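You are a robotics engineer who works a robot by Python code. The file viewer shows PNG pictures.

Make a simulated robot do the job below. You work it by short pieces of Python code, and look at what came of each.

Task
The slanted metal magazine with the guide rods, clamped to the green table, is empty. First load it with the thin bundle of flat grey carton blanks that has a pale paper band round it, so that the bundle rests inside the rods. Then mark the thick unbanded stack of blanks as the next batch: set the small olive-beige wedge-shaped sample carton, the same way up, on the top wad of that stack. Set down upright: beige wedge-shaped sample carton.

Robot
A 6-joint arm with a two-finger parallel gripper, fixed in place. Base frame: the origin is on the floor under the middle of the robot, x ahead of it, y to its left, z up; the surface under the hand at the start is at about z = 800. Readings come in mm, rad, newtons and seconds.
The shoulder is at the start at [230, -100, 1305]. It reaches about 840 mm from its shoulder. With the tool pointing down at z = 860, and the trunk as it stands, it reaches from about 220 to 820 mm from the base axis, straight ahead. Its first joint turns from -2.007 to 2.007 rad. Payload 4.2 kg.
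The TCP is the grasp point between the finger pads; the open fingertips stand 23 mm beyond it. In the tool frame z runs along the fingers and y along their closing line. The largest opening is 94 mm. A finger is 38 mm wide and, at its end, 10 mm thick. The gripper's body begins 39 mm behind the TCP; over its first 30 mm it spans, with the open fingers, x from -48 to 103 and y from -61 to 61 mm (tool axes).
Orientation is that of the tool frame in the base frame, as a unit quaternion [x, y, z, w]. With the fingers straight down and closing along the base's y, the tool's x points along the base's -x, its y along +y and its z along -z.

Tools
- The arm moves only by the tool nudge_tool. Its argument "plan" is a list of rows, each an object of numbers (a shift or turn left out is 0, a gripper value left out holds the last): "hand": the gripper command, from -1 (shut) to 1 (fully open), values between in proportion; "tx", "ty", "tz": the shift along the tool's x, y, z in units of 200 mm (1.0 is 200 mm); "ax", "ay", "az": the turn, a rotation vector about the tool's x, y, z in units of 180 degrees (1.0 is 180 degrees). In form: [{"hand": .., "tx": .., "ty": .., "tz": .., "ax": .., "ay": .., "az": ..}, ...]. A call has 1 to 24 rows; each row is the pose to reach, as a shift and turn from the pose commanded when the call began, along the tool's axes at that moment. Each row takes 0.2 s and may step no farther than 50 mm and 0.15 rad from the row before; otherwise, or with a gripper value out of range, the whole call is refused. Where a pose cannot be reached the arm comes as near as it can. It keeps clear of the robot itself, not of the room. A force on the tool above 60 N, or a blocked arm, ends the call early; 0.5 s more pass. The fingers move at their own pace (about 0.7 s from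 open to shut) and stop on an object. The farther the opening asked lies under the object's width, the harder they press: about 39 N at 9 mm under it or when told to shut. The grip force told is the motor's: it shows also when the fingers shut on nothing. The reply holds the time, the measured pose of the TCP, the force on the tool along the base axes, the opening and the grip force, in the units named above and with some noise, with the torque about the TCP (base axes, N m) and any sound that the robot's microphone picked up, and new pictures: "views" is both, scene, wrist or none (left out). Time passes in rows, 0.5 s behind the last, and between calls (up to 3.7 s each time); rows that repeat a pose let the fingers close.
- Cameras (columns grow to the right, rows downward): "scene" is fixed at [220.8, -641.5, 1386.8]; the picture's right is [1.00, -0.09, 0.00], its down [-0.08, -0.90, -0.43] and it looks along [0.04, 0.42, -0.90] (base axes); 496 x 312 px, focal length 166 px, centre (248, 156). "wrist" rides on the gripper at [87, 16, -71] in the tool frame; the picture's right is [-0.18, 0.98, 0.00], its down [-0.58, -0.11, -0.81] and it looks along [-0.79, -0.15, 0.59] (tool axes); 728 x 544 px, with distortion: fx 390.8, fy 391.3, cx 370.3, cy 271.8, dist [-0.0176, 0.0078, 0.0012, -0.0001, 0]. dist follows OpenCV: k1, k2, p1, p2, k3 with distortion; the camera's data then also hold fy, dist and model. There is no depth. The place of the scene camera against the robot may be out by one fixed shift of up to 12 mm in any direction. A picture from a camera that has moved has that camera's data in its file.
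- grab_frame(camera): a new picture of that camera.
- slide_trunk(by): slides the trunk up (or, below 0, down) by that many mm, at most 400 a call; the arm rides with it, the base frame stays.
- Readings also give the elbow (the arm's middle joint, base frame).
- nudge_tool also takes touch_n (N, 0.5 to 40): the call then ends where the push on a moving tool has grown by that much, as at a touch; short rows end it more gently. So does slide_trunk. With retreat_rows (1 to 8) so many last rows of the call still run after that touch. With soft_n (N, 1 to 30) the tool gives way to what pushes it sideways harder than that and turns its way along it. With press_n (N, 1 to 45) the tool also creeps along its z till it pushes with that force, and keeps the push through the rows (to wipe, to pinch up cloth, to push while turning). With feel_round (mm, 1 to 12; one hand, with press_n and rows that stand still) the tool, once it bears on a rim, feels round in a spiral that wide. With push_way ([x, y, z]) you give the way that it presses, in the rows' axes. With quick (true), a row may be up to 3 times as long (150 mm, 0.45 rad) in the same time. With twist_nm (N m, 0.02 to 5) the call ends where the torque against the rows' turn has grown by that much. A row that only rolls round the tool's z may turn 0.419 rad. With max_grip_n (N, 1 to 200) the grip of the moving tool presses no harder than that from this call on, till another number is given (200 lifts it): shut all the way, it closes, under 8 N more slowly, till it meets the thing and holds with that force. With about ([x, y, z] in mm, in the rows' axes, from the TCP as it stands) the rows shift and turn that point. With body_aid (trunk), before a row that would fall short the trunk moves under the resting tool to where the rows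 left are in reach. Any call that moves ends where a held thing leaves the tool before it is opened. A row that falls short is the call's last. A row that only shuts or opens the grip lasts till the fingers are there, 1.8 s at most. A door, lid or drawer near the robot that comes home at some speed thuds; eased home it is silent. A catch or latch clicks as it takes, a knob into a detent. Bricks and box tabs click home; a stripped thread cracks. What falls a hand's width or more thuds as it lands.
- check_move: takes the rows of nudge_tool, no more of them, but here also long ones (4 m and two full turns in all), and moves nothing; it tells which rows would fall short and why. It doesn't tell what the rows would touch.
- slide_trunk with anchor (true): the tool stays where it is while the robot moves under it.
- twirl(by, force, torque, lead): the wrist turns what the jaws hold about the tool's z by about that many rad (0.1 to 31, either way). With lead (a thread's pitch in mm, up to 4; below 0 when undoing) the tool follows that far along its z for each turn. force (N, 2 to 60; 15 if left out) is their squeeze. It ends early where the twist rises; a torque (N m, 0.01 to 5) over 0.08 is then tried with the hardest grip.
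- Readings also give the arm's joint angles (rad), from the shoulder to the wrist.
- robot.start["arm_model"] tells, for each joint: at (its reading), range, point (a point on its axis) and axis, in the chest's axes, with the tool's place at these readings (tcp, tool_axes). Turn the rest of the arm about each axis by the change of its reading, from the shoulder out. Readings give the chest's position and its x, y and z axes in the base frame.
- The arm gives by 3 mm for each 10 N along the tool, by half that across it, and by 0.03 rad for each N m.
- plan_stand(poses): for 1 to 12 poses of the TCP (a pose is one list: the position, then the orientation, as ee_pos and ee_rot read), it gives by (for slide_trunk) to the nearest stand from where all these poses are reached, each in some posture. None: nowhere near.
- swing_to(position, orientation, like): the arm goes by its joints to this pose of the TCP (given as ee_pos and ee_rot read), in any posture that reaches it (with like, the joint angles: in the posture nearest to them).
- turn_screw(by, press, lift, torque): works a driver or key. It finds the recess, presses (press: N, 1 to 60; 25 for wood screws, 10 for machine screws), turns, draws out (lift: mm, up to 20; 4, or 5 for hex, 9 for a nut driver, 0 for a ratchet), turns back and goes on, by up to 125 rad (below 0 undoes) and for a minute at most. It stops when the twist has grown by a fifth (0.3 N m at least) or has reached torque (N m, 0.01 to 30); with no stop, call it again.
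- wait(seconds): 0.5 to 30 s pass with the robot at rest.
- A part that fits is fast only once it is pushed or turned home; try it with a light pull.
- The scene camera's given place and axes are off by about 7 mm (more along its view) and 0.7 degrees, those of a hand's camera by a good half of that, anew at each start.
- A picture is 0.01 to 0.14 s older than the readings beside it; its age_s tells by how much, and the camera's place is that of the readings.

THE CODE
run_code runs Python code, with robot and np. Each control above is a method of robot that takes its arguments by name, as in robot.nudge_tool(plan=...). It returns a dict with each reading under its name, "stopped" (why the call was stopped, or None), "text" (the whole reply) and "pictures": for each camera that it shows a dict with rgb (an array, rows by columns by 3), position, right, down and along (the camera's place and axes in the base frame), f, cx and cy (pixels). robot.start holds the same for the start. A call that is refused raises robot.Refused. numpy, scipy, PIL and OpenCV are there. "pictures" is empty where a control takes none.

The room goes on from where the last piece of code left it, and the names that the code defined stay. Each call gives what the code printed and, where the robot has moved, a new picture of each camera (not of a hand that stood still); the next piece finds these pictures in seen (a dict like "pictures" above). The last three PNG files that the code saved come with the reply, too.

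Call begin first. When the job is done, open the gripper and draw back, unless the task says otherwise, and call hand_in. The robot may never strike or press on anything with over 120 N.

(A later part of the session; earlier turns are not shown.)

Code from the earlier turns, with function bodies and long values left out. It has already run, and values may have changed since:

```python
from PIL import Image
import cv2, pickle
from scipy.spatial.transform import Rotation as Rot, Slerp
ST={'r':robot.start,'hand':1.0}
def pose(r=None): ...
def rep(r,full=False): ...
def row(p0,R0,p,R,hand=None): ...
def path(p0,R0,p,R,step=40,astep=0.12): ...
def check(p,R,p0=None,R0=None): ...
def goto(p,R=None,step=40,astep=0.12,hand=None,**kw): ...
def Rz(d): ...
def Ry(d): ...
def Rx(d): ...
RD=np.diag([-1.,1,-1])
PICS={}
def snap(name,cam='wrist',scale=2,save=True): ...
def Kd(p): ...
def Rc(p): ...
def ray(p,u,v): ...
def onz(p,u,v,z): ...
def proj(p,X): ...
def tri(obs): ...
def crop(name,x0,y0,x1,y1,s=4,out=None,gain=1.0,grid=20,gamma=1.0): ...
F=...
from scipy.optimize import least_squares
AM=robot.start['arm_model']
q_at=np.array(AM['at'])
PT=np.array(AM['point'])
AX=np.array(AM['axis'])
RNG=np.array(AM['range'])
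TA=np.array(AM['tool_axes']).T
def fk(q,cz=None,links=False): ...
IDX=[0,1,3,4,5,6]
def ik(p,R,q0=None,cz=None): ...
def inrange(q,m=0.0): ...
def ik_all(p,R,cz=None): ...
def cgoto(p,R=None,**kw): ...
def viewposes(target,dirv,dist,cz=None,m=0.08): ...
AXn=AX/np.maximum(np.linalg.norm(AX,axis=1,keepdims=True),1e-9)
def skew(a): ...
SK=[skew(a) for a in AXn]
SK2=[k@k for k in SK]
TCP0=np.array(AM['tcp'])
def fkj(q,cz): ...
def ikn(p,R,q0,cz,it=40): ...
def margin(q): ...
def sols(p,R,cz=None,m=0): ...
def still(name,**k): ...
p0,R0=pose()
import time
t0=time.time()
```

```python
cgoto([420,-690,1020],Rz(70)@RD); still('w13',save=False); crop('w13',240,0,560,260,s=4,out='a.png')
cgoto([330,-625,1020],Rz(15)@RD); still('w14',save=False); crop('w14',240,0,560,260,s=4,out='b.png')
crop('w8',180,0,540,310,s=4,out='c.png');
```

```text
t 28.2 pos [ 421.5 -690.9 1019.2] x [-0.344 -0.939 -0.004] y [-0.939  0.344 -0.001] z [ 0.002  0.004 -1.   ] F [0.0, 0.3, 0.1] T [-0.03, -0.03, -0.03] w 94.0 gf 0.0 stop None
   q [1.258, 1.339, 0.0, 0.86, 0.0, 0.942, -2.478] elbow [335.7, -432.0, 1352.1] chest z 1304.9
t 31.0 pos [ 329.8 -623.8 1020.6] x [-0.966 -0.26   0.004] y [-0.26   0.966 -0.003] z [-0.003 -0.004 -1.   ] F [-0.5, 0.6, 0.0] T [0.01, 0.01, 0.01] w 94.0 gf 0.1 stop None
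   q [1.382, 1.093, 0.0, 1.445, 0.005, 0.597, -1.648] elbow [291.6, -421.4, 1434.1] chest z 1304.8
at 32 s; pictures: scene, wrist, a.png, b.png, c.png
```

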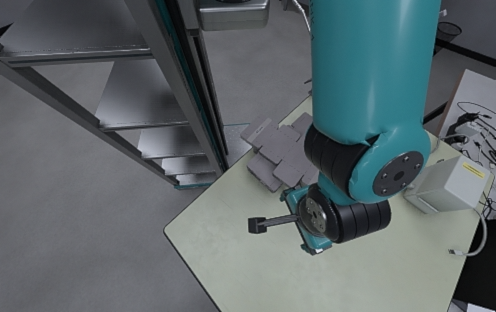

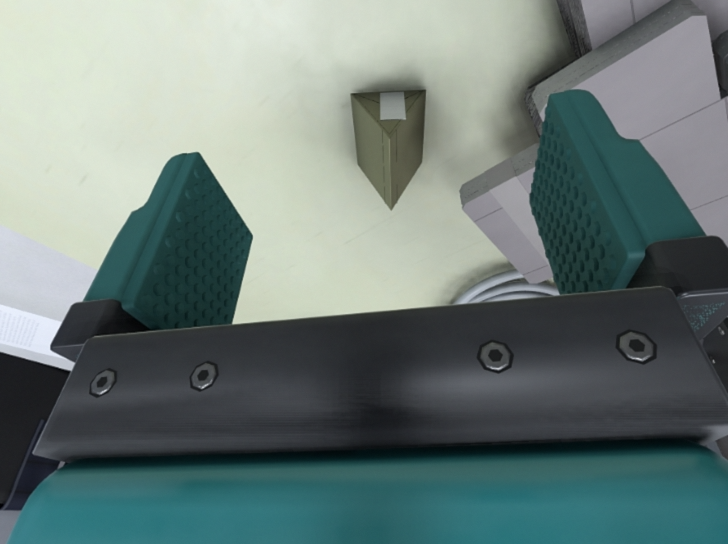

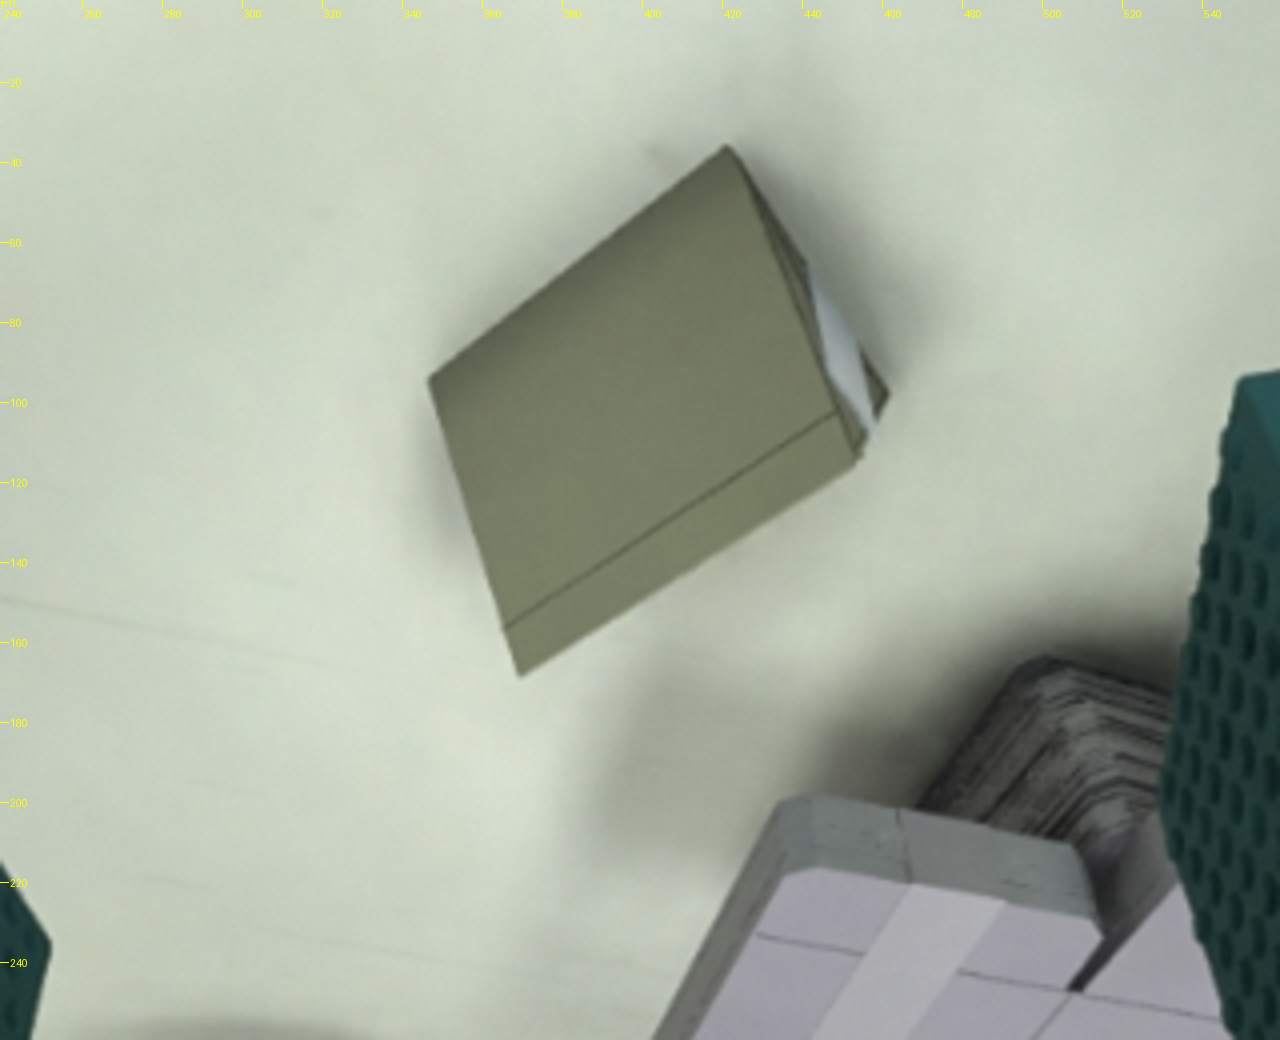

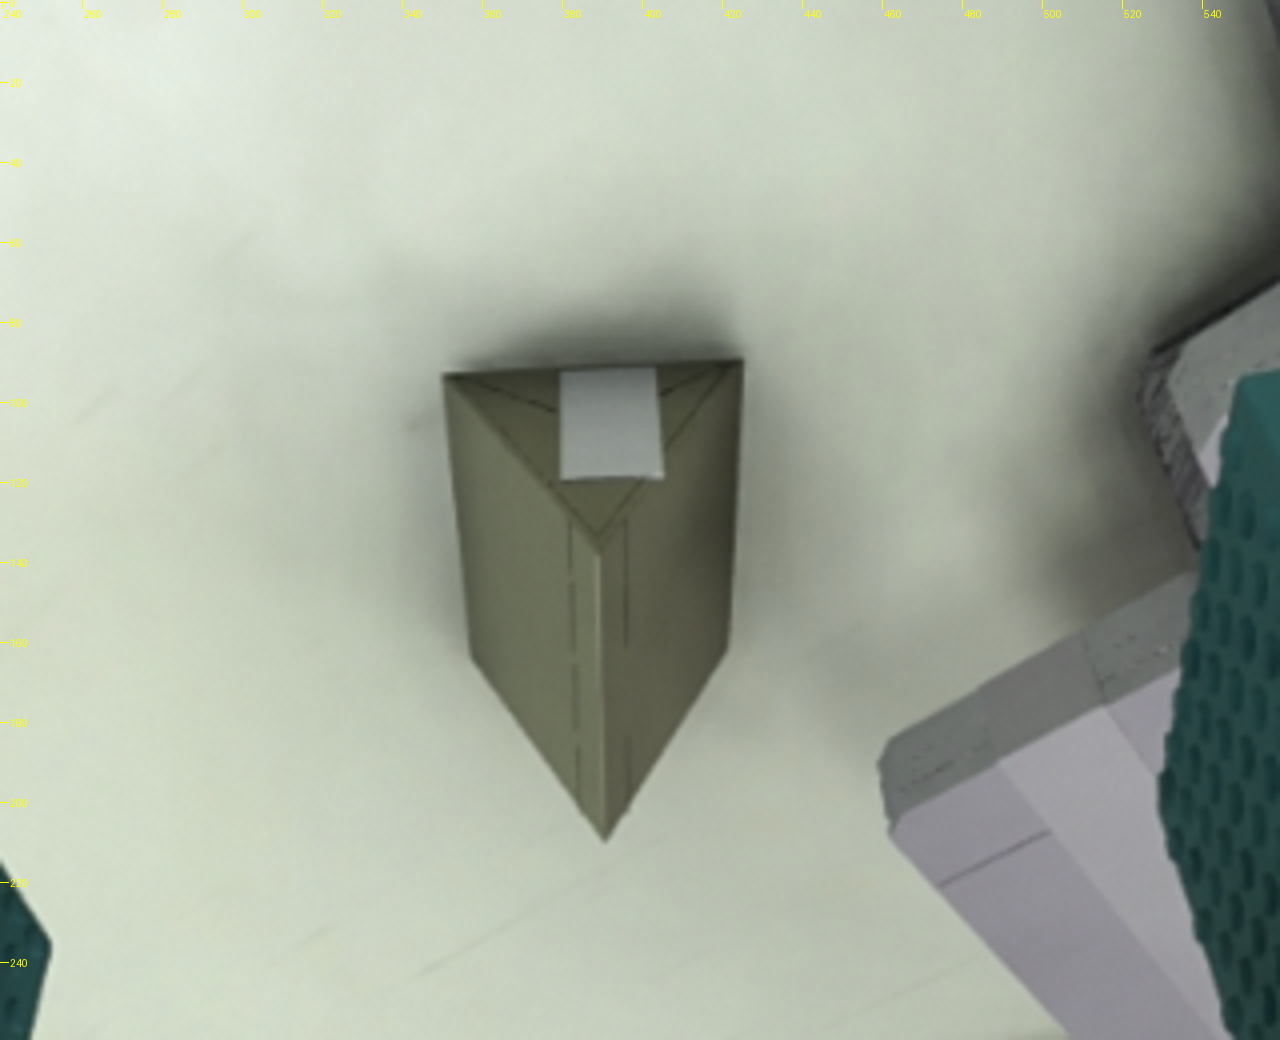

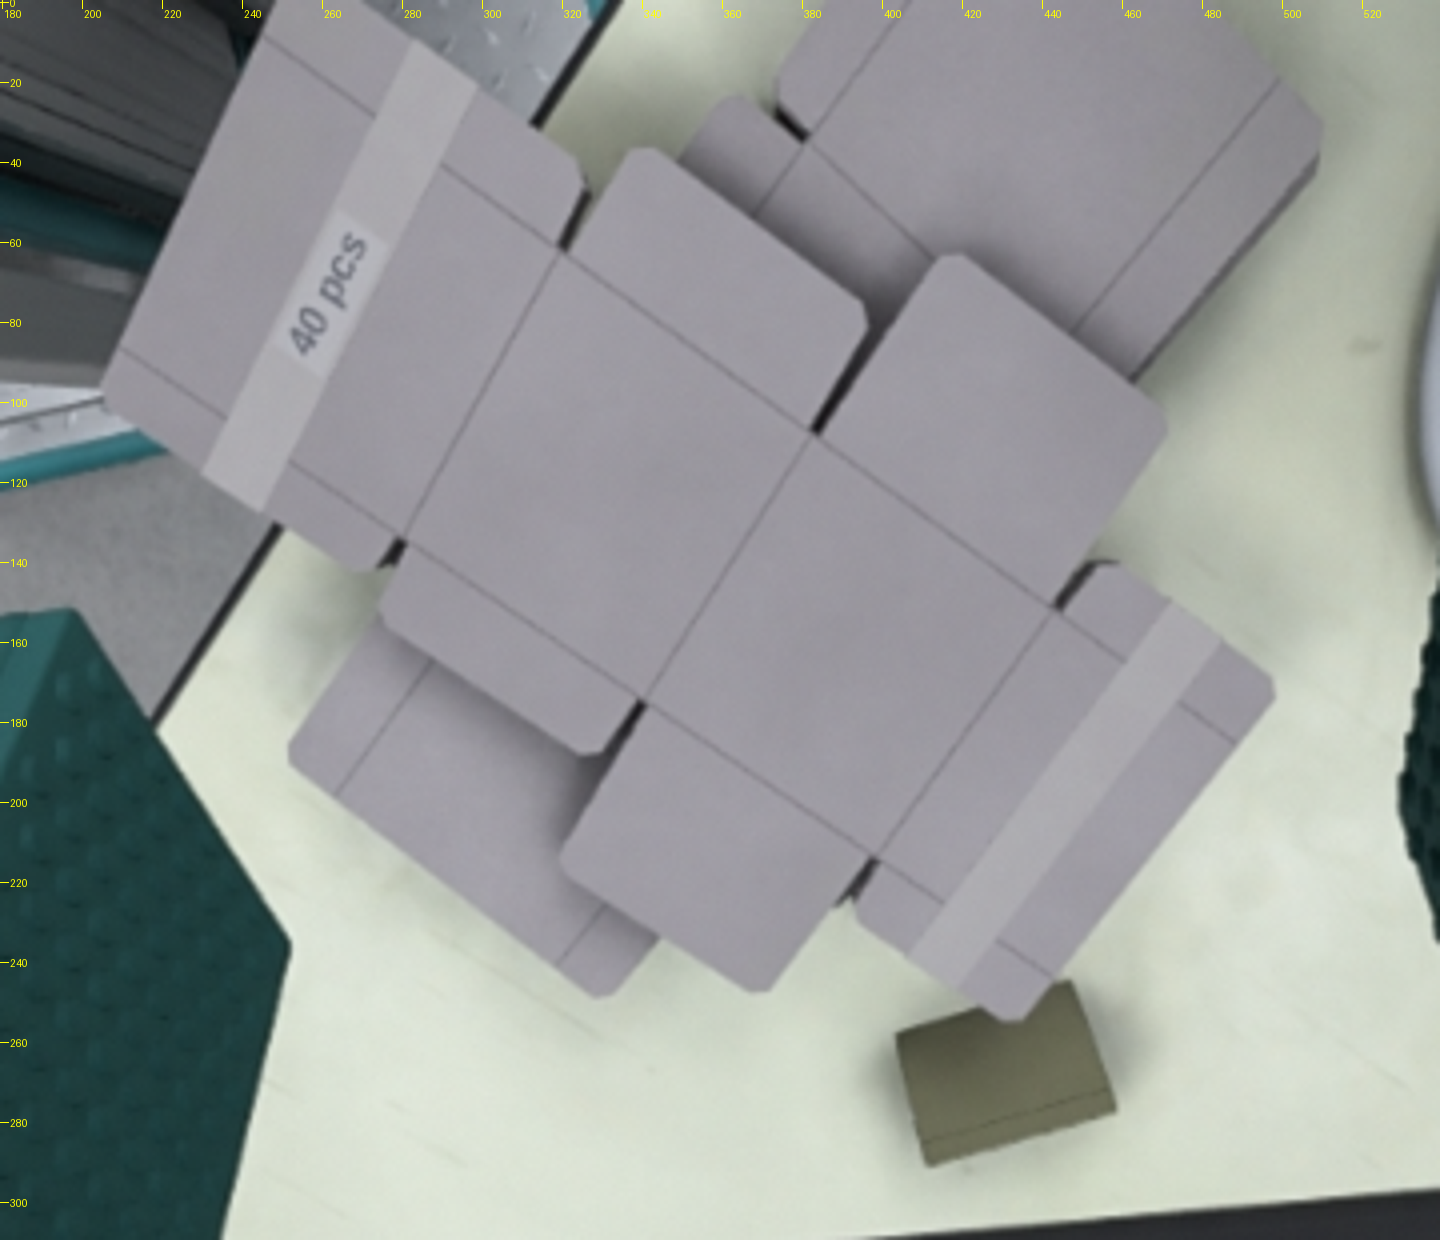

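```python
def cp(n,x0,y0,s):
    return lambda X,Y:(n,x0+X/s-0.5,y0+Y/s-0.5)
a9=cp('w9',180,0,4);a8=cp('w8',180,0,4);a10=cp('w10',140,0,3);a11=cp('w11',140,0,3);a12=cp('w12',140,0,3);a13=cp('w13',240,0,4);a14=cp('w14',240,0,4);a3=cp('w3',100,20,6)
F.update({
'N0':[a9(379,175),a8(259,34),a3(310,161)],
'N1':[a9(679,388),a8(563,251),a12(893,876),a3(499,430)],
'N2':[a9(931,571),a8(815,434),a12(752,789),a11(1198,729),a3(641,635)],
'N3':[a9(1170,744),a8(1057,609),a12(574,677),a11(936,714),a3(768,814)],
'N4':[a9(1348,876),a8(1236,742),a12(396,564),a11(718,700)],
'S0':[a9(228,484),a8(119,348)],
'S1':[a9(510,673),a8(403,540),a12(1090,778),a3(284,495)],
'S2':[a9(750,833),a8(643,702),a12(955,666),a3(437,692)],
'S3':[a9(981,988),a8(875,859),a12(778,521),a11(1021,483),a13(1074,991)],
'S4':[a9(1155,1102),a8(1054,976),a12(588,368),a11(752,464),a10(1002,319),a13(755,933),a14(938,887)],
'cR_far':[a10(748,370),a11(537,284),a13(520,678),a14(605,842),a8(1117,1111)],
'cR_near':[a10(654,90),a13(860,463),a14(599,553),a8(928,1167)],
'cB_farS':[a10(648,279),a11(463,88),a13(428,380),a14(470,657)],
'cB_farN':[a10(844,215),a11(641,233),a14(728,650),a8(1071,980),a12(550,90)],
'cB_nearS':[a10(553,32),a13(727,144),a14(443,374)],
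'cB_nearN':[a13(890,394),a14(744,359),a11(812,32),a8(895,1034)],
'st1':[a9(927,273),a8(806,141),a3(730,455)],
'st2':[a9(1408,215),a8(1279,78),a3(1063,634)],
'st3':[a9(430,918),a8(334,795),a3(150,562)],
'st4':[a9(648,1087),a8(555,964),a3(297,762)],
})
RAW={k:dict(v) for k,v in PICS.items()}
def corrected(p,x,dv=None):
    R=Rc(p); U,_,Vt=np.linalg.svd(R); R=U@Vt
    xx=x[:6]+(dv if dv is not None else 0)
    R2=R@cv2.Rodrigues(xx[:3]*1e-3)[0]; q=dict(p); q['position']=np.array(p['position'])+R@xx[3:6]
    q['right'],q['down'],q['along']=R2.T
    if len(x)>6: q['cx']=p['cx']+x[6]; q['cy']=p['cy']+x[7]
    return q
def BA(F):
    keys=list(F); views=sorted({o[0] for k in keys for o in F[k]})
    X0=np.array([tri(F[k])[0] for k in keys])
    byv={v:[(i,o[1],o[2]) for i,k in enumerate(keys) for o in F[k] if o[0]==v] for v in views}
    nv=len(views)
    def f(z):
        x=z[:6]; dv=z[6:6+6*nv].reshape(nv,6); X=z[6+6*nv:].reshape(-1,3); res=[]
        for j,v in enumerate(views):
            o=np.array(byv[v]); q=corrected(RAW[v],x,dv[j])
            res.append(((proj(q,X[o[:,0].astype(int)])-o[:,1:])/0.5).ravel())
            k=3 if int(v[1:])<=8 else 1
            res.append(dv[j]/(k*np.array([.8,.8,.8,.3,.3,.3])))
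        res.append(x/np.array([7,7,7,4,4,4]))
        return np.concatenate(res)
    s=least_squares(f,np.r_[np.zeros(6+6*nv),X0.ravel()],loss='soft_l1')
    z=s.x; cov=np.linalg.inv(s.jac.T@s.jac)
    print('cost',s.cost,len(s.fun),'x',z[:6],'sd',np.sqrt(np.diag(cov))[:6])
    return z[:6],dict(zip(views,z[6:6+6*nv].reshape(nv,6))),dict(zip(keys,z[6+6*nv:].reshape(-1,3)))
CAL,DV,P=BA(F)
for v in RAW:
    if v[0]=='w': PICS[v]=corrected(RAW[v],CAL,DV.get(v))
for v in DV: print(v,DV[v])
for k in F: print(k,P[k],np.abs(tri(F[k])[1]).max())
```

```text
cost 37.09659449406148 302 x [-5.19  -7.01  -3.774  0.569  6.88   5.351] sd [2.137 1.936 1.993 0.837 2.132 1.403]
w1 [-0.037 -0.241 -0.884  0.11  -0.114  0.134]
w10 [ 0.301  0.383  0.1    0.184 -0.103 -0.088]
w11 [ 0.073  0.097  0.107  0.058 -0.002 -0.208]
w12 [ 0.372  0.514  0.242  0.215 -0.13   0.046]
w13 [-0.139 -0.963  0.055 -0.6    0.076  0.051]
w14 [-0.729 -0.001 -0.109 -0.046  0.191  0.112]
w2 [-1.334 -1.155 -0.152 -0.292  0.161 -0.135]
w3 [-0.508  0.555 -1.258  0.232  0.143 -0.148]
w4 [-0.964  0.799 -1.201  0.277  0.251  0.124]
w8 [-0.019 -1.982 -1.46  -0.684  0.244  0.626]
w9 [ 0.228 -0.159  0.063 -0.047 -0.072  0.019]
Cbase [611.239 -29.155 892.783] 0.1
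Bbase [750.331  61.127 892.745] 0.4
Abase [784.737  11.154 970.355] 0.6
Btip [ 621.414  269.477 1051.033] 0.4
Bbend [ 652.202  212.541 1036.714] 0.8
Atip [ 637.905  247.771 1187.159] 0.5
sTL [ 688.474 -189.22  1113.127] 0.3
sTM [ 781.432 -129.514 1112.057] 0.3
sR1 [808.564  19.35  973.119] 0.1
sR2 [814.853   9.343 990.939] 0.5
sBR [742.896 114.731 825.617] 0.4
N0 [ 288.009 -240.49   889.695] 0.3
N1 [ 354.118 -306.021  889.661] 0.2
N2 [ 413.192 -365.458  889.754] 0.4
N3 [ 473.737 -425.92   889.318] 0.5
N4 [ 522.203 -474.918  888.557] 0.6
S0 [ 228.026 -305.33   898.147] 0.0
S1 [ 289.635 -370.047  888.951] 0.2
S2 [ 348.629 -429.339  888.924] 0.3
S3 [ 409.332 -490.065  889.412] 0.4
S4 [ 458.82  -538.659  888.631] 0.9
cR_far [ 475.86  -599.338  865.666] 0.4
cR_near [ 407.031 -608.56   865.64 ] 1.0
cB_farS [ 479.601 -628.576  805.929] 0.8
cB_farN [ 471.791 -570.621  805.284] 0.8
cB_nearS [ 412.172 -637.574  804.881] 0.4
cB_nearN [ 403.996 -579.919  805.178] 0.4
st1 [ 424.902 -290.433  869.808] 0.4
st2 [ 552.723 -301.612  871.208] 0.3
st3 [ 240.34  -441.452  869.576] 0.9
st4 [ 297.285 -510.474  871.159] 0.7
at 32 s; pictures: none, as the robot has not moved
```

```python
def snap(name,cam='wrist',scale=2,save=True):
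    r=robot.grab_frame(camera=cam); p=r['pictures'][cam]
    RAW[name]=p; pickle.dump(p,open(name+'.pkl','wb'))
    PICS[name]=corrected(p,CAL) if cam=='wrist' else p
    TP[name]=pose()
    if save:
        im=Image.fromarray(p['rgb']); im.resize((im.width*scale,im.height*scale),Image.LANCZOS).save(name+'.png')
    return PICS[name]
TP={}
pt,Rt=pose()
for nm,pp in (('raw',RAW['w14']),('cal',corrected(RAW['w14'],CAL))):
    print(nm,'cam in tool',Rt.T@(pp['position']-pt))
    for (u,v,y) in [(197,152,-47),(252,236,-47),(549,94,47),(530,200,47)]:
        o,d=ray(pp,u,v); o=Rt.T@(o-pt); d=Rt.T@d
        print('   ',o+d*(y-o[1])/d[1], o+d*(23-o[2])/d[2])
# magazine frame
pts=np.array([P[k] for k in ['sTL','sTM','sR1','sR2','sBR']]); c=pts.mean(0); n=np.linalg.svd(pts-c)[2][2]; n*=np.sign(n[2])
print('n',n,(pts-c)@n,np.degrees(np.arccos(n[2])),np.degrees(np.arctan2(n[1],n[0])))
d=P['Bbend']-P['Bbase']; print(d/np.linalg.norm(d))
ex=np.cross([0,0,1],n); ex/=-np.linalg.norm(ex); ey=np.cross(n,ex); print(ex,ey)
print(P['sTM']-P['sTL'],P['Bbase']-P['Cbase'])
for k in ['Cbase','Bbase','Abase','Bbend','Btip','Atip','sTL','sTM','sR1','sR2','sBR']: print(k,np.array([ex,ey,n])@(P[k]-c))
```

```text
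raw cam in tool [ 89.422  15.939 -72.074]
    [ 29.015 -47.     23.074] [ 29.062 -46.951  23.   ]
    [ -8.896 -47.     23.345] [ -8.541 -46.772  23.   ]
    [35.46  47.    12.577] [28.816 50.824 23.   ]
    [ 2.843 47.    11.964] [-8.527 51.079 23.   ]
cal cam in tool [ 81.081  14.954 -74.469]
    [ 22.384 -47.     17.066] [ 18.578 -51.016  23.   ]
    [-14.176 -47.     17.005] [-20.419 -51.06   23.   ]
    [23.357 47.    15.419] [18.488 49.703 23.   ]
    [-11.577  47.     14.947] [-19.922  49.886  23.   ]
n [-0.431  0.658  0.617] [ 0.48  -0.983 -0.431  1.264 -0.331] 51.9029904709759 123.24170782430568
[-0.425  0.656  0.624]
[ 0.836  0.548 -0.   ] [-0.338  0.516 -0.787]
[92.958 59.706 -1.07 ] [139.092  90.283  -0.038]
Cbase [-127.239  142.527    3.201]
Bbase [ 38.583 142.102   2.598]
Abase [39.965 43.601  2.748]
Bbend [ 39.511 140.126 233.418]
Btip [ 44.972 168.652 293.009]
Atip [ 46.867  44.747 355.598]
sTL [-150.385 -139.598    0.48 ]
sTM [ -39.91  -139.386   -0.983]
sR1 [64.386 37.596 -0.431]
sR2 [64.161 16.282  1.264]
sBR [ 61.749 225.105  -0.331]
at 32 s; pictures: none, as the robot has not moved
```

```python
from PIL import ImageDraw
def rect(name,O,a,b,ra,rb,s=3,out='a.png',gamma=1.0,grid=20,overlay=None):
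    A,B=np.meshgrid(np.arange(ra[0],ra[1],1/s),np.arange(rb[0],rb[1],1/s))
    X=O+A[...,None]*a+B[...,None]*b
    p=PICS[name]; c=(X.reshape(-1,3)-p['position'])@Rc(p); K,d=Kd(p)
    x=c[:,0]/c[:,2];y=c[:,1]/c[:,2];r2=x*x+y*y; k=1+d[0]*r2+d[1]*r2*r2
    xd=x*k+2*d[2]*x*y+d[3]*(r2+2*x*x); yd=y*k+d[2]*(r2+2*y*y)+2*d[3]*x*y
    u=(K[0,0]*xd+K[0,2]).reshape(A.shape).astype(np.float32); v=(K[1,1]*yd+K[1,2]).reshape(A.shape).astype(np.float32)
    im=cv2.remap(p['rgb'],u,v,cv2.INTER_CUBIC); im=((im/255.)**gamma*255).astype(np.uint8)
    im=Image.fromarray(im); d=ImageDraw.Draw(im)
    for x in range(-(-ra[0]//grid)*grid,ra[1],grid):
        X=(x-ra[0])*s; d.line([X,0,X,8],fill='yellow'); d.text((X+2,8),str(x),fill='yellow')
    for y in range(-(-rb[0]//grid)*grid,rb[1],grid):
        Y=(y-rb[0])*s; d.line([0,Y,8,Y],fill='yellow'); d.text((10,Y-5),str(y),fill='yellow')
    if overlay is not None:
        for ol in overlay: d.line([((x-ra[0])*s,(y-rb[0])*s) for x,y in ol],fill='red')
    if out: im.save(out)
    return im
ZB=889.2
Ns=np.array([P['N%d'%i] for i in (1,2,3,4)]); Ss=np.array([P['S%d'%i] for i in (1,2,3,4)])
ub=(Ns[3]-Ns[0])+(Ss[3]-Ss[0]); ub[2]=0; ub/=np.linalg.norm(ub); vb=np.cross([0,0,1],ub)
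e0=(onz(*a9(379,175),ZB)+onz(*a9(228,484),ZB))/2
mid=(Ns.mean(0)+Ss.mean(0))/2; OB=mid+ub*((e0-mid)@ub); OB[2]=ZB
print(ub,vb,OB,np.degrees(np.arctan2(ub[1],ub[0])))
for k in ['N0','N1','N2','N3','N4','S1','S2','S3','S4']: print(k,(P[k]-OB)@ub,(P[k]-OB)@vb)
rect('w9',OB,ub,-vb,(-20,350),(-130,130),s=4,out='a.png')
MC=c.copy(); MN=np.array([-0.429,0.657,0.620]); MN/=np.linalg.norm(MN); MX=np.array([MN[1],-MN[0],0]); MX/=np.linalg.norm(MX); MY=np.cross(MN,MX)
MC=(P['Bbase']+P['Cbase'])/2-2.9*MN
print(MC,MX,MY,MN)
def mag(X): return np.array([MX,MY,MN])@(np.array(X)-MC)
def unmag(m): return MC+m[0]*MX+m[1]*MY+m[2]*MN
for k in ['Cbase','Bbase','Abase','Bbend','Btip','Atip','sTL','sTM','sR1','sR2','sBR']: print(k,mag(P[k]))
rect('w4',MC,-MX,MY,(-160,160),(-320,130),s=3,out='b.png',gamma=0.8)
rect('w5',MC,-MX,MY,(-160,160),(-320,130),s=3,out='c.png',gamma=0.8);
```

```text
[ 0.707 -0.707  0.   ] [ 0.707  0.707 -0.   ] [ 256.504 -272.742  889.2  ] -45.020313561208525
N0 -0.5442823582730476 45.082168948682884
N1 92.53891374737728 45.52416296765824
N2 176.33916932977633 45.2968134673869
N3 261.904083932008 45.38600651499755
N4 330.8210178964212 45.034386303048024
S1 92.24802022341831 -45.345881476592616
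S2 175.8886144086732 -45.526592619226975
S3 261.7524687630776 -45.51279034528905
S4 331.10640692249365 -44.85610481198242
[682.029  14.081 890.966] [0.837 0.547 0.   ] [-0.339  0.519 -0.785] [-0.429  0.657  0.62 ]
Cbase [-82.912   0.125   3.089]
Bbase [82.912 -0.125  2.711]
Abase [ 84.397 -98.624   3.237]
Bbend [ 83.53   -1.226 233.538]
Btip [ 88.88   27.531 293.028]
Atip [ 90.821 -96.134 356.088]
sTL [-105.755 -282.032    1.406]
sTM [   4.722 -281.708    0.09 ]
sR1 [ 108.829 -104.614    0.113]
sR2 [ 108.624 -125.923    1.889]
sBR [105.993  82.891  -0.501]
at 32 s; pictures: a.png, b.png, c.png
```

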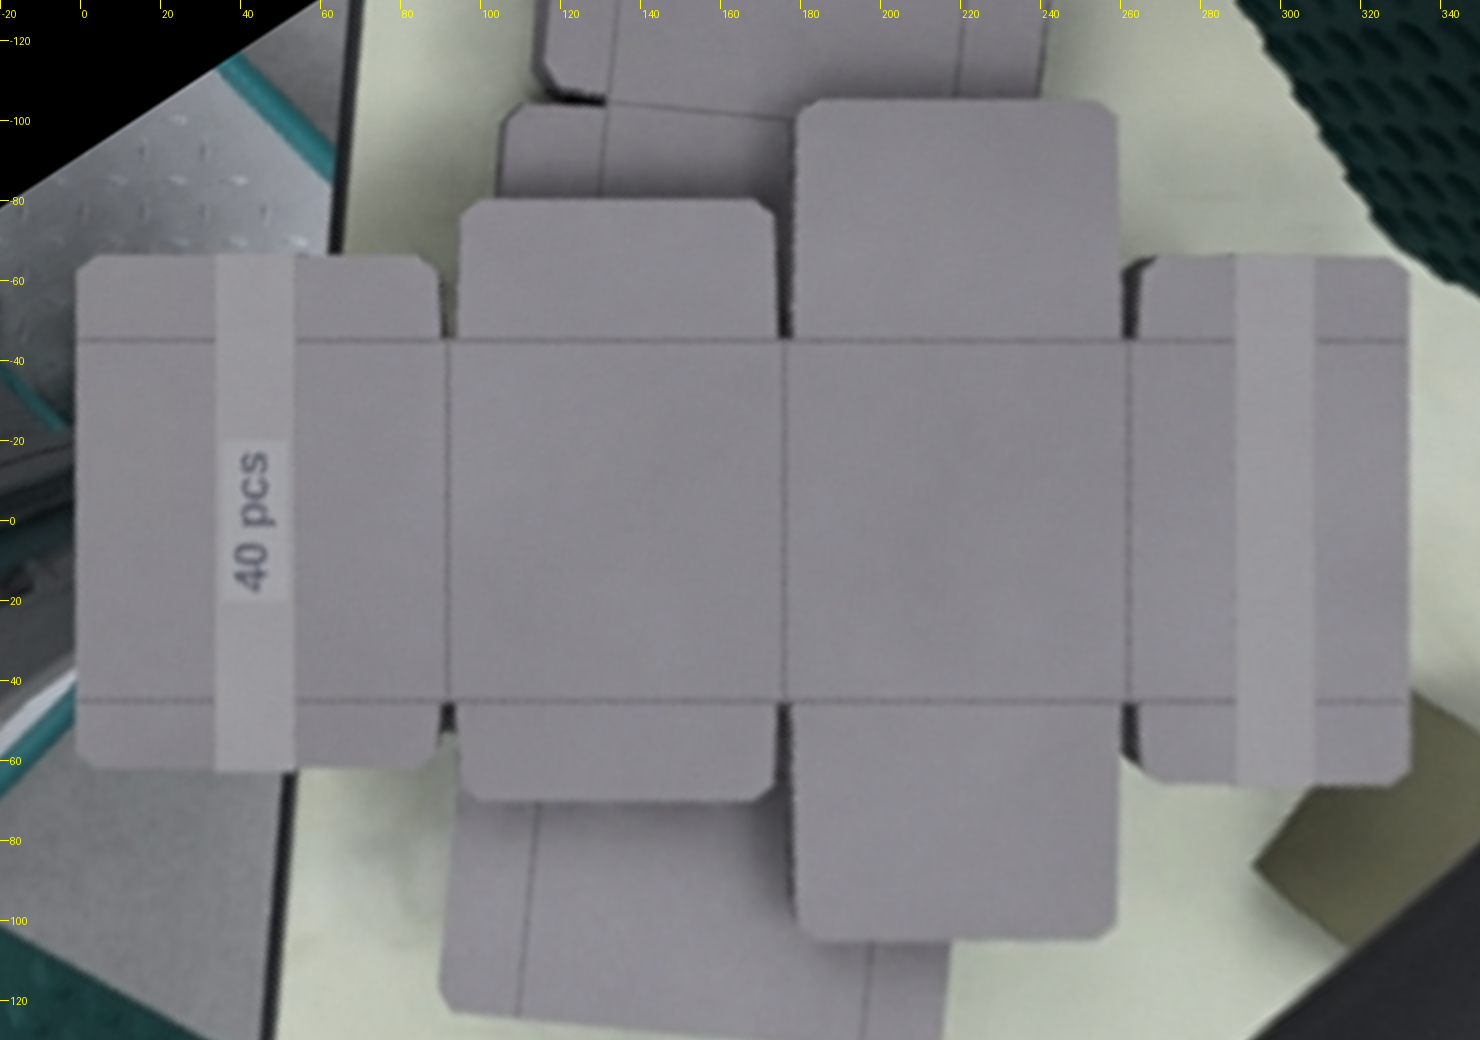

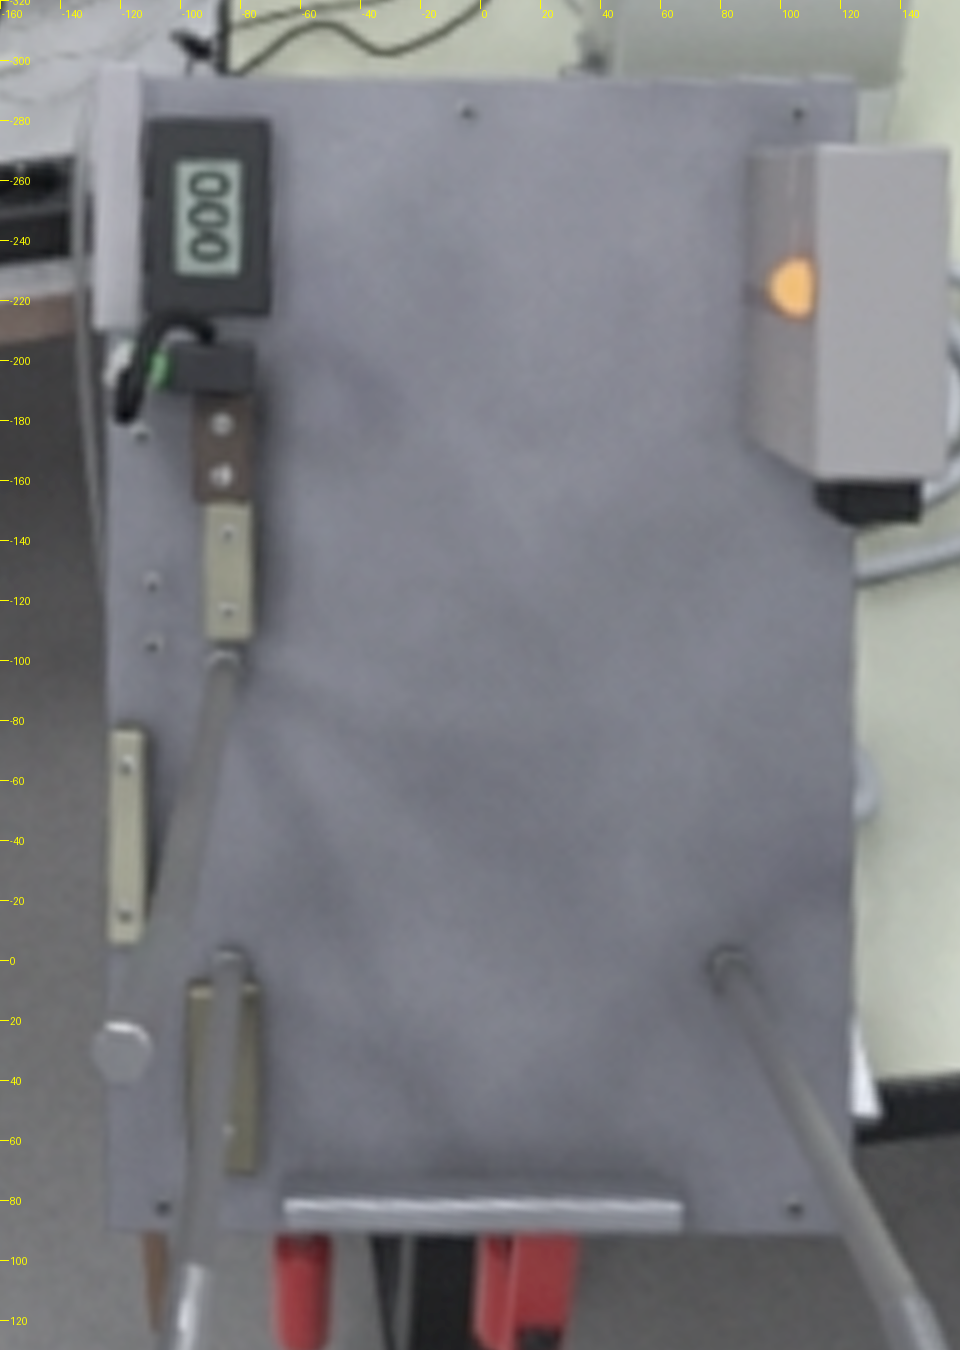

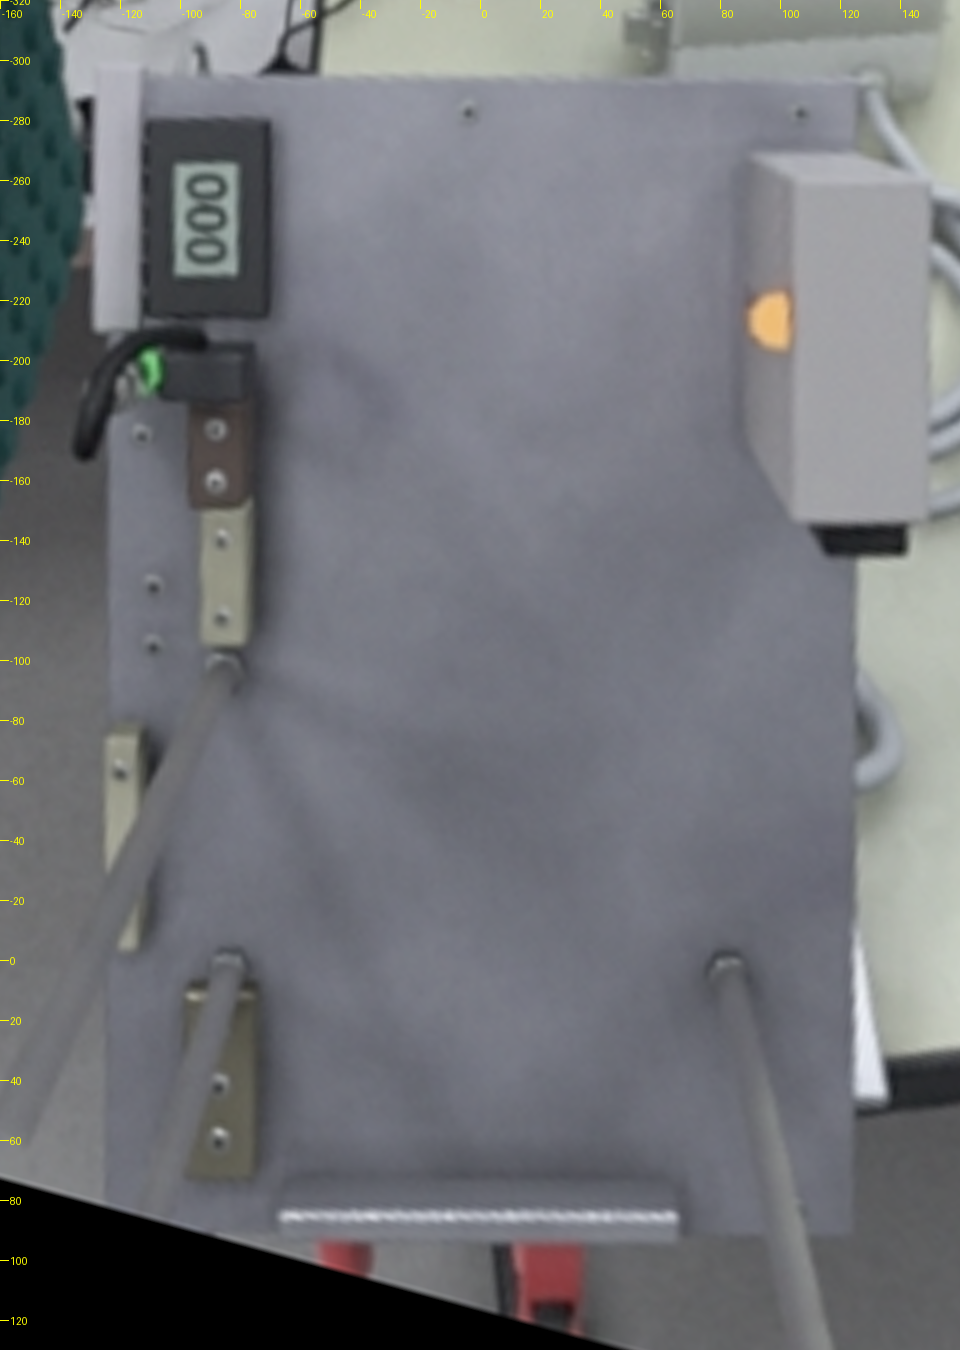

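```python
TH=19.0
RB0=np.stack([ub,vb,[0,0,1]],1); OBm=OB-[0,0,TH/2]   # bundle frame: u along, v to N, w up (mid-plane)
def grasp_in_b(alpha,sy,gu=27,gv=0):
    z=np.array([np.cos(np.radians(alpha)),np.sin(np.radians(alpha)),0]); y=np.array([0,0,sy*1.0]); x=np.cross(y,z)
    return np.array([gu,gv,0.]),np.stack([x,y,z],1)
RBM=np.stack([MY,-MX,MN],1)
def bundle_in_mag(h,tilt=0,mx=-3,my=-7.5):
    # pivot: middle of lower flap edge (u=259) at height h (mid-plane)
    R=RBM@Ry(tilt); piv=unmag([mx,my,h]); return piv-R@np.array([259.,0,0]),R
print(np.linalg.det(RBM))
for sy in (1,-1):
  for al in (-60,-45,-30,-15,0,15,30,45,60):
    g,G=grasp_in_b(al,sy)
    line=[]
    for cz in (1150,1250,1305,1394):
        s=sols(OBm+RB0@g,RB0@G,cz); line.append('%5.2f'%max([margin(q) for q in s]) if s else '  -  ')
    l2=[]
    for h,t in ((380,0),(200,0),(65,0),(22,10)):
        o,R=bundle_in_mag(h,t); s=sols(o+R@g,R@G,1394); l2.append('%5.2f'%max([margin(q) for q in s]) if s else '  -  ')
    print(sy,al,line,l2)
for nm,uv in (('railL',(90,337)),('railR',(670,287)),('carL',(53,346)),('railLb',(35,453))):
    o,d=ray(corrected(RAW['w14'],CAL),*uv); o=Rt.T@(o-pt); d=Rt.T@d; print(nm,o+d*(-39-o[2])/d[2])
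```

```text
0.9999999999999999
1 -60 [' 0.08', ' 0.45', ' 0.54', ' 0.33'] [' 0.10', ' 0.31', ' 0.33', ' 0.39']
1 -45 [' 0.04', ' 0.40', ' 0.46', ' 0.28'] [' 0.22', ' 0.50', ' 0.48', ' 0.60']
1 -30 [' 0.04', ' 0.04', '  -  ', '  -  '] [' 0.38', ' 0.62', ' 0.57', ' 0.73']
1 -15 ['  -  ', '  -  ', '  -  ', '  -  '] [' 0.56', ' 0.66', ' 0.59', ' 0.82']
1 0 ['  -  ', '  -  ', '  -  ', '  -  '] [' 0.57', ' 0.62', ' 0.46', ' 0.86']
1 15 ['  -  ', '  -  ', '  -  ', '  -  '] [' 0.32', ' 0.39', '  -  ', ' 0.75']
1 30 ['  -  ', '  -  ', '  -  ', '  -  '] ['  -  ', '  -  ', ' 0.04', ' 0.23']
1 45 ['  -  ', '  -  ', '  -  ', '  -  '] ['  -  ', ' 0.06', '  -  ', '  -  ']
1 60 ['  -  ', '  -  ', '  -  ', '  -  '] ['  -  ', '  -  ', '  -  ', '  -  ']
-1 -60 [' 0.08', ' 0.45', ' 0.54', ' 0.33'] [' 0.10', ' 0.31', ' 0.33', ' 0.39']
-1 -45 [' 0.04', ' 0.40', ' 0.46', ' 0.28'] [' 0.01', ' 0.34', ' 0.34', ' 0.47']
-1 -30 ['  -  ', '  -  ', '  -  ', '  -  '] ['  -  ', ' 0.18', ' 0.20', ' 0.34']
-1 -15 ['  -  ', '  -  ', '  -  ', '  -  '] ['  -  ', ' 0.05', ' 0.07', ' 0.24']
-1 0 ['  -  ', '  -  ', '  -  ', '  -  '] [' 0.09', '  -  ', '  -  ', ' 0.15']
-1 15 ['  -  ', '  -  ', '  -  ', '  -  '] [' 0.32', ' 0.09', '  -  ', ' 0.01']
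-1 30 ['  -  ', '  -  ', '  -  ', '  -  '] ['  -  ', ' 0.04', ' 0.04', ' 0.23']
-1 45 ['  -  ', '  -  ', '  -  ', '  -  '] ['  -  ', ' 0.06', '  -  ', '  -  ']
-1 60 ['  -  ', '  -  ', '  -  ', '  -  '] ['  -  ', '  -  ', '  -  ', '  -  ']
railL [ 20.788 -55.555 -39.   ]
railR [ 20.271  52.741 -39.   ]
carL [ 18.401 -66.898 -39.   ]
railLb [ -77.734 -171.014  -39.   ]
at 32 s; pictures: none, as the robot has not moved
```

```python
def P7(p,R): return list(map(float,p))+list(map(float,Rot.from_matrix(R).as_quat()))
for sy in (1,-1):
  for al,gu,gv in ((0,27,0),(0,27,40),(-15,25,35),(-30,22,35),(-45,25,38),(-60,28,42),(-90,40,40)):
    g,G=grasp_in_b(al,sy,gu,gv); p=OBm+RB0@g; R=RB0@G
    print(sy,al,p,robot.plan_stand(poses=[P7(p,R),P7(p-60*R[:,2],R)])['text'])
    if sy==1:
      for cz in (1200,1305,1394):
        for q in sols(p,R,cz):
            L=fkj(q,cz)[3]; print('     ',cz,q,'elb',L[2].round(),'j5',L[3].round(),'j6',L[4].round())
crop('w6',0,0,400,300,s=3,out='a.png',gamma=0.7); crop('w7',0,0,728,330,s=2,out='b.png',gamma=0.7);
```

```text
1 0 [ 275.59  -291.841  879.7  ] by: None
1 0 [ 303.884 -263.566  879.7  ] by: None
1 -15 [ 298.933 -265.686  879.7  ] by: None
1 -30 [ 296.813 -263.564  879.7  ] by: 0.0
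      1200 [-1.561  2.058  0.     2.359  0.283  0.285 -1.652] elb [ 233.  191. 1004.] j5 [231. -22. 901.] j6 [251. -93. 880.]
      1305 [-1.583  2.221  0.     1.97   0.285  0.504 -1.711] elb [ 227.  155. 1064.] j5 [229. -30. 916.] j6 [251. -93. 880.]
      1394 [-1.615  2.394  0.     1.583  0.289  0.714 -1.763] elb [ 220.  110. 1113.] j5 [227. -39. 929.] j6 [251. -93. 880.]
1 -45 [ 301.055 -263.565  879.7  ] by: 0.0
      1200 [-0.926  1.969  0.     2.33   0.687  0.327 -1.828] elb [ 415.  145. 1031.] j5 [295. -14. 903.] j6 [301. -87. 880.]
      1305 [-0.956  2.166  0.     1.927  0.714  0.495 -1.961] elb [ 385.  119. 1079.] j5 [287. -20. 913.] j6 [301. -87. 880.]
      1394 [-1.002  2.368  0.     1.511  0.759  0.674 -2.105] elb [ 347.   83. 1118.] j5 [277. -27. 920.] j6 [301. -87. 880.]
1 -60 [ 306.005 -262.86   879.7  ] by: 0.0
      1200 [-0.557  1.854  0.     2.273  0.843  0.415 -1.996] elb [ 506.   71. 1067.] j5 [358. -21. 908.] j6 [352. -92. 880.]
      1305 [-0.579  2.087  0.     1.864  0.891  0.54  -2.137] elb [ 469.   55. 1101.] j5 [349. -23. 913.] j6 [352. -92. 880.]
      1394 [-0.615  2.321  0.     1.42   0.975  0.688 -2.323] elb [ 419.   32. 1129.] j5 [335. -27. 915.] j6 [352. -92. 880.]
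1 -90 [ 313.073 -272.762  879.7  ] by: 0.0
      1200 [-0.075  1.687  0.     2.103  0.958  0.649 -2.281] elb [ 572.  -75. 1123.] j5 [460. -84. 915.] j6 [ 438. -148.  880.]
      1305 [-0.09   1.972  0.     1.69   1.032  0.729 -2.411] elb [ 536.  -73. 1135.] j5 [452. -81. 913.] j6 [ 438. -148.  880.]
      1394 [-0.12   2.275  0.     1.163  1.213  0.852 -2.681] elb [ 471.  -72. 1140.] j5 [438. -76. 905.] j6 [ 438. -148.  880.]
-1 0 [ 275.59  -291.841  879.7  ] by: None
-1 0 [ 303.884 -263.566  879.7  ] by: None
-1 -15 [ 298.933 -265.686  879.7  ] by: None
-1 -30 [ 296.813 -263.564  879.7  ] by: 0.0
-1 -45 [ 301.055 -263.565  879.7  ] by: 0.0
-1 -60 [ 306.005 -262.86   879.7  ] by: 0.0
-1 -90 [ 313.073 -272.762  879.7  ] by: 0.0
at 32 s; pictures: scene, wrist, a.png, b.png
```

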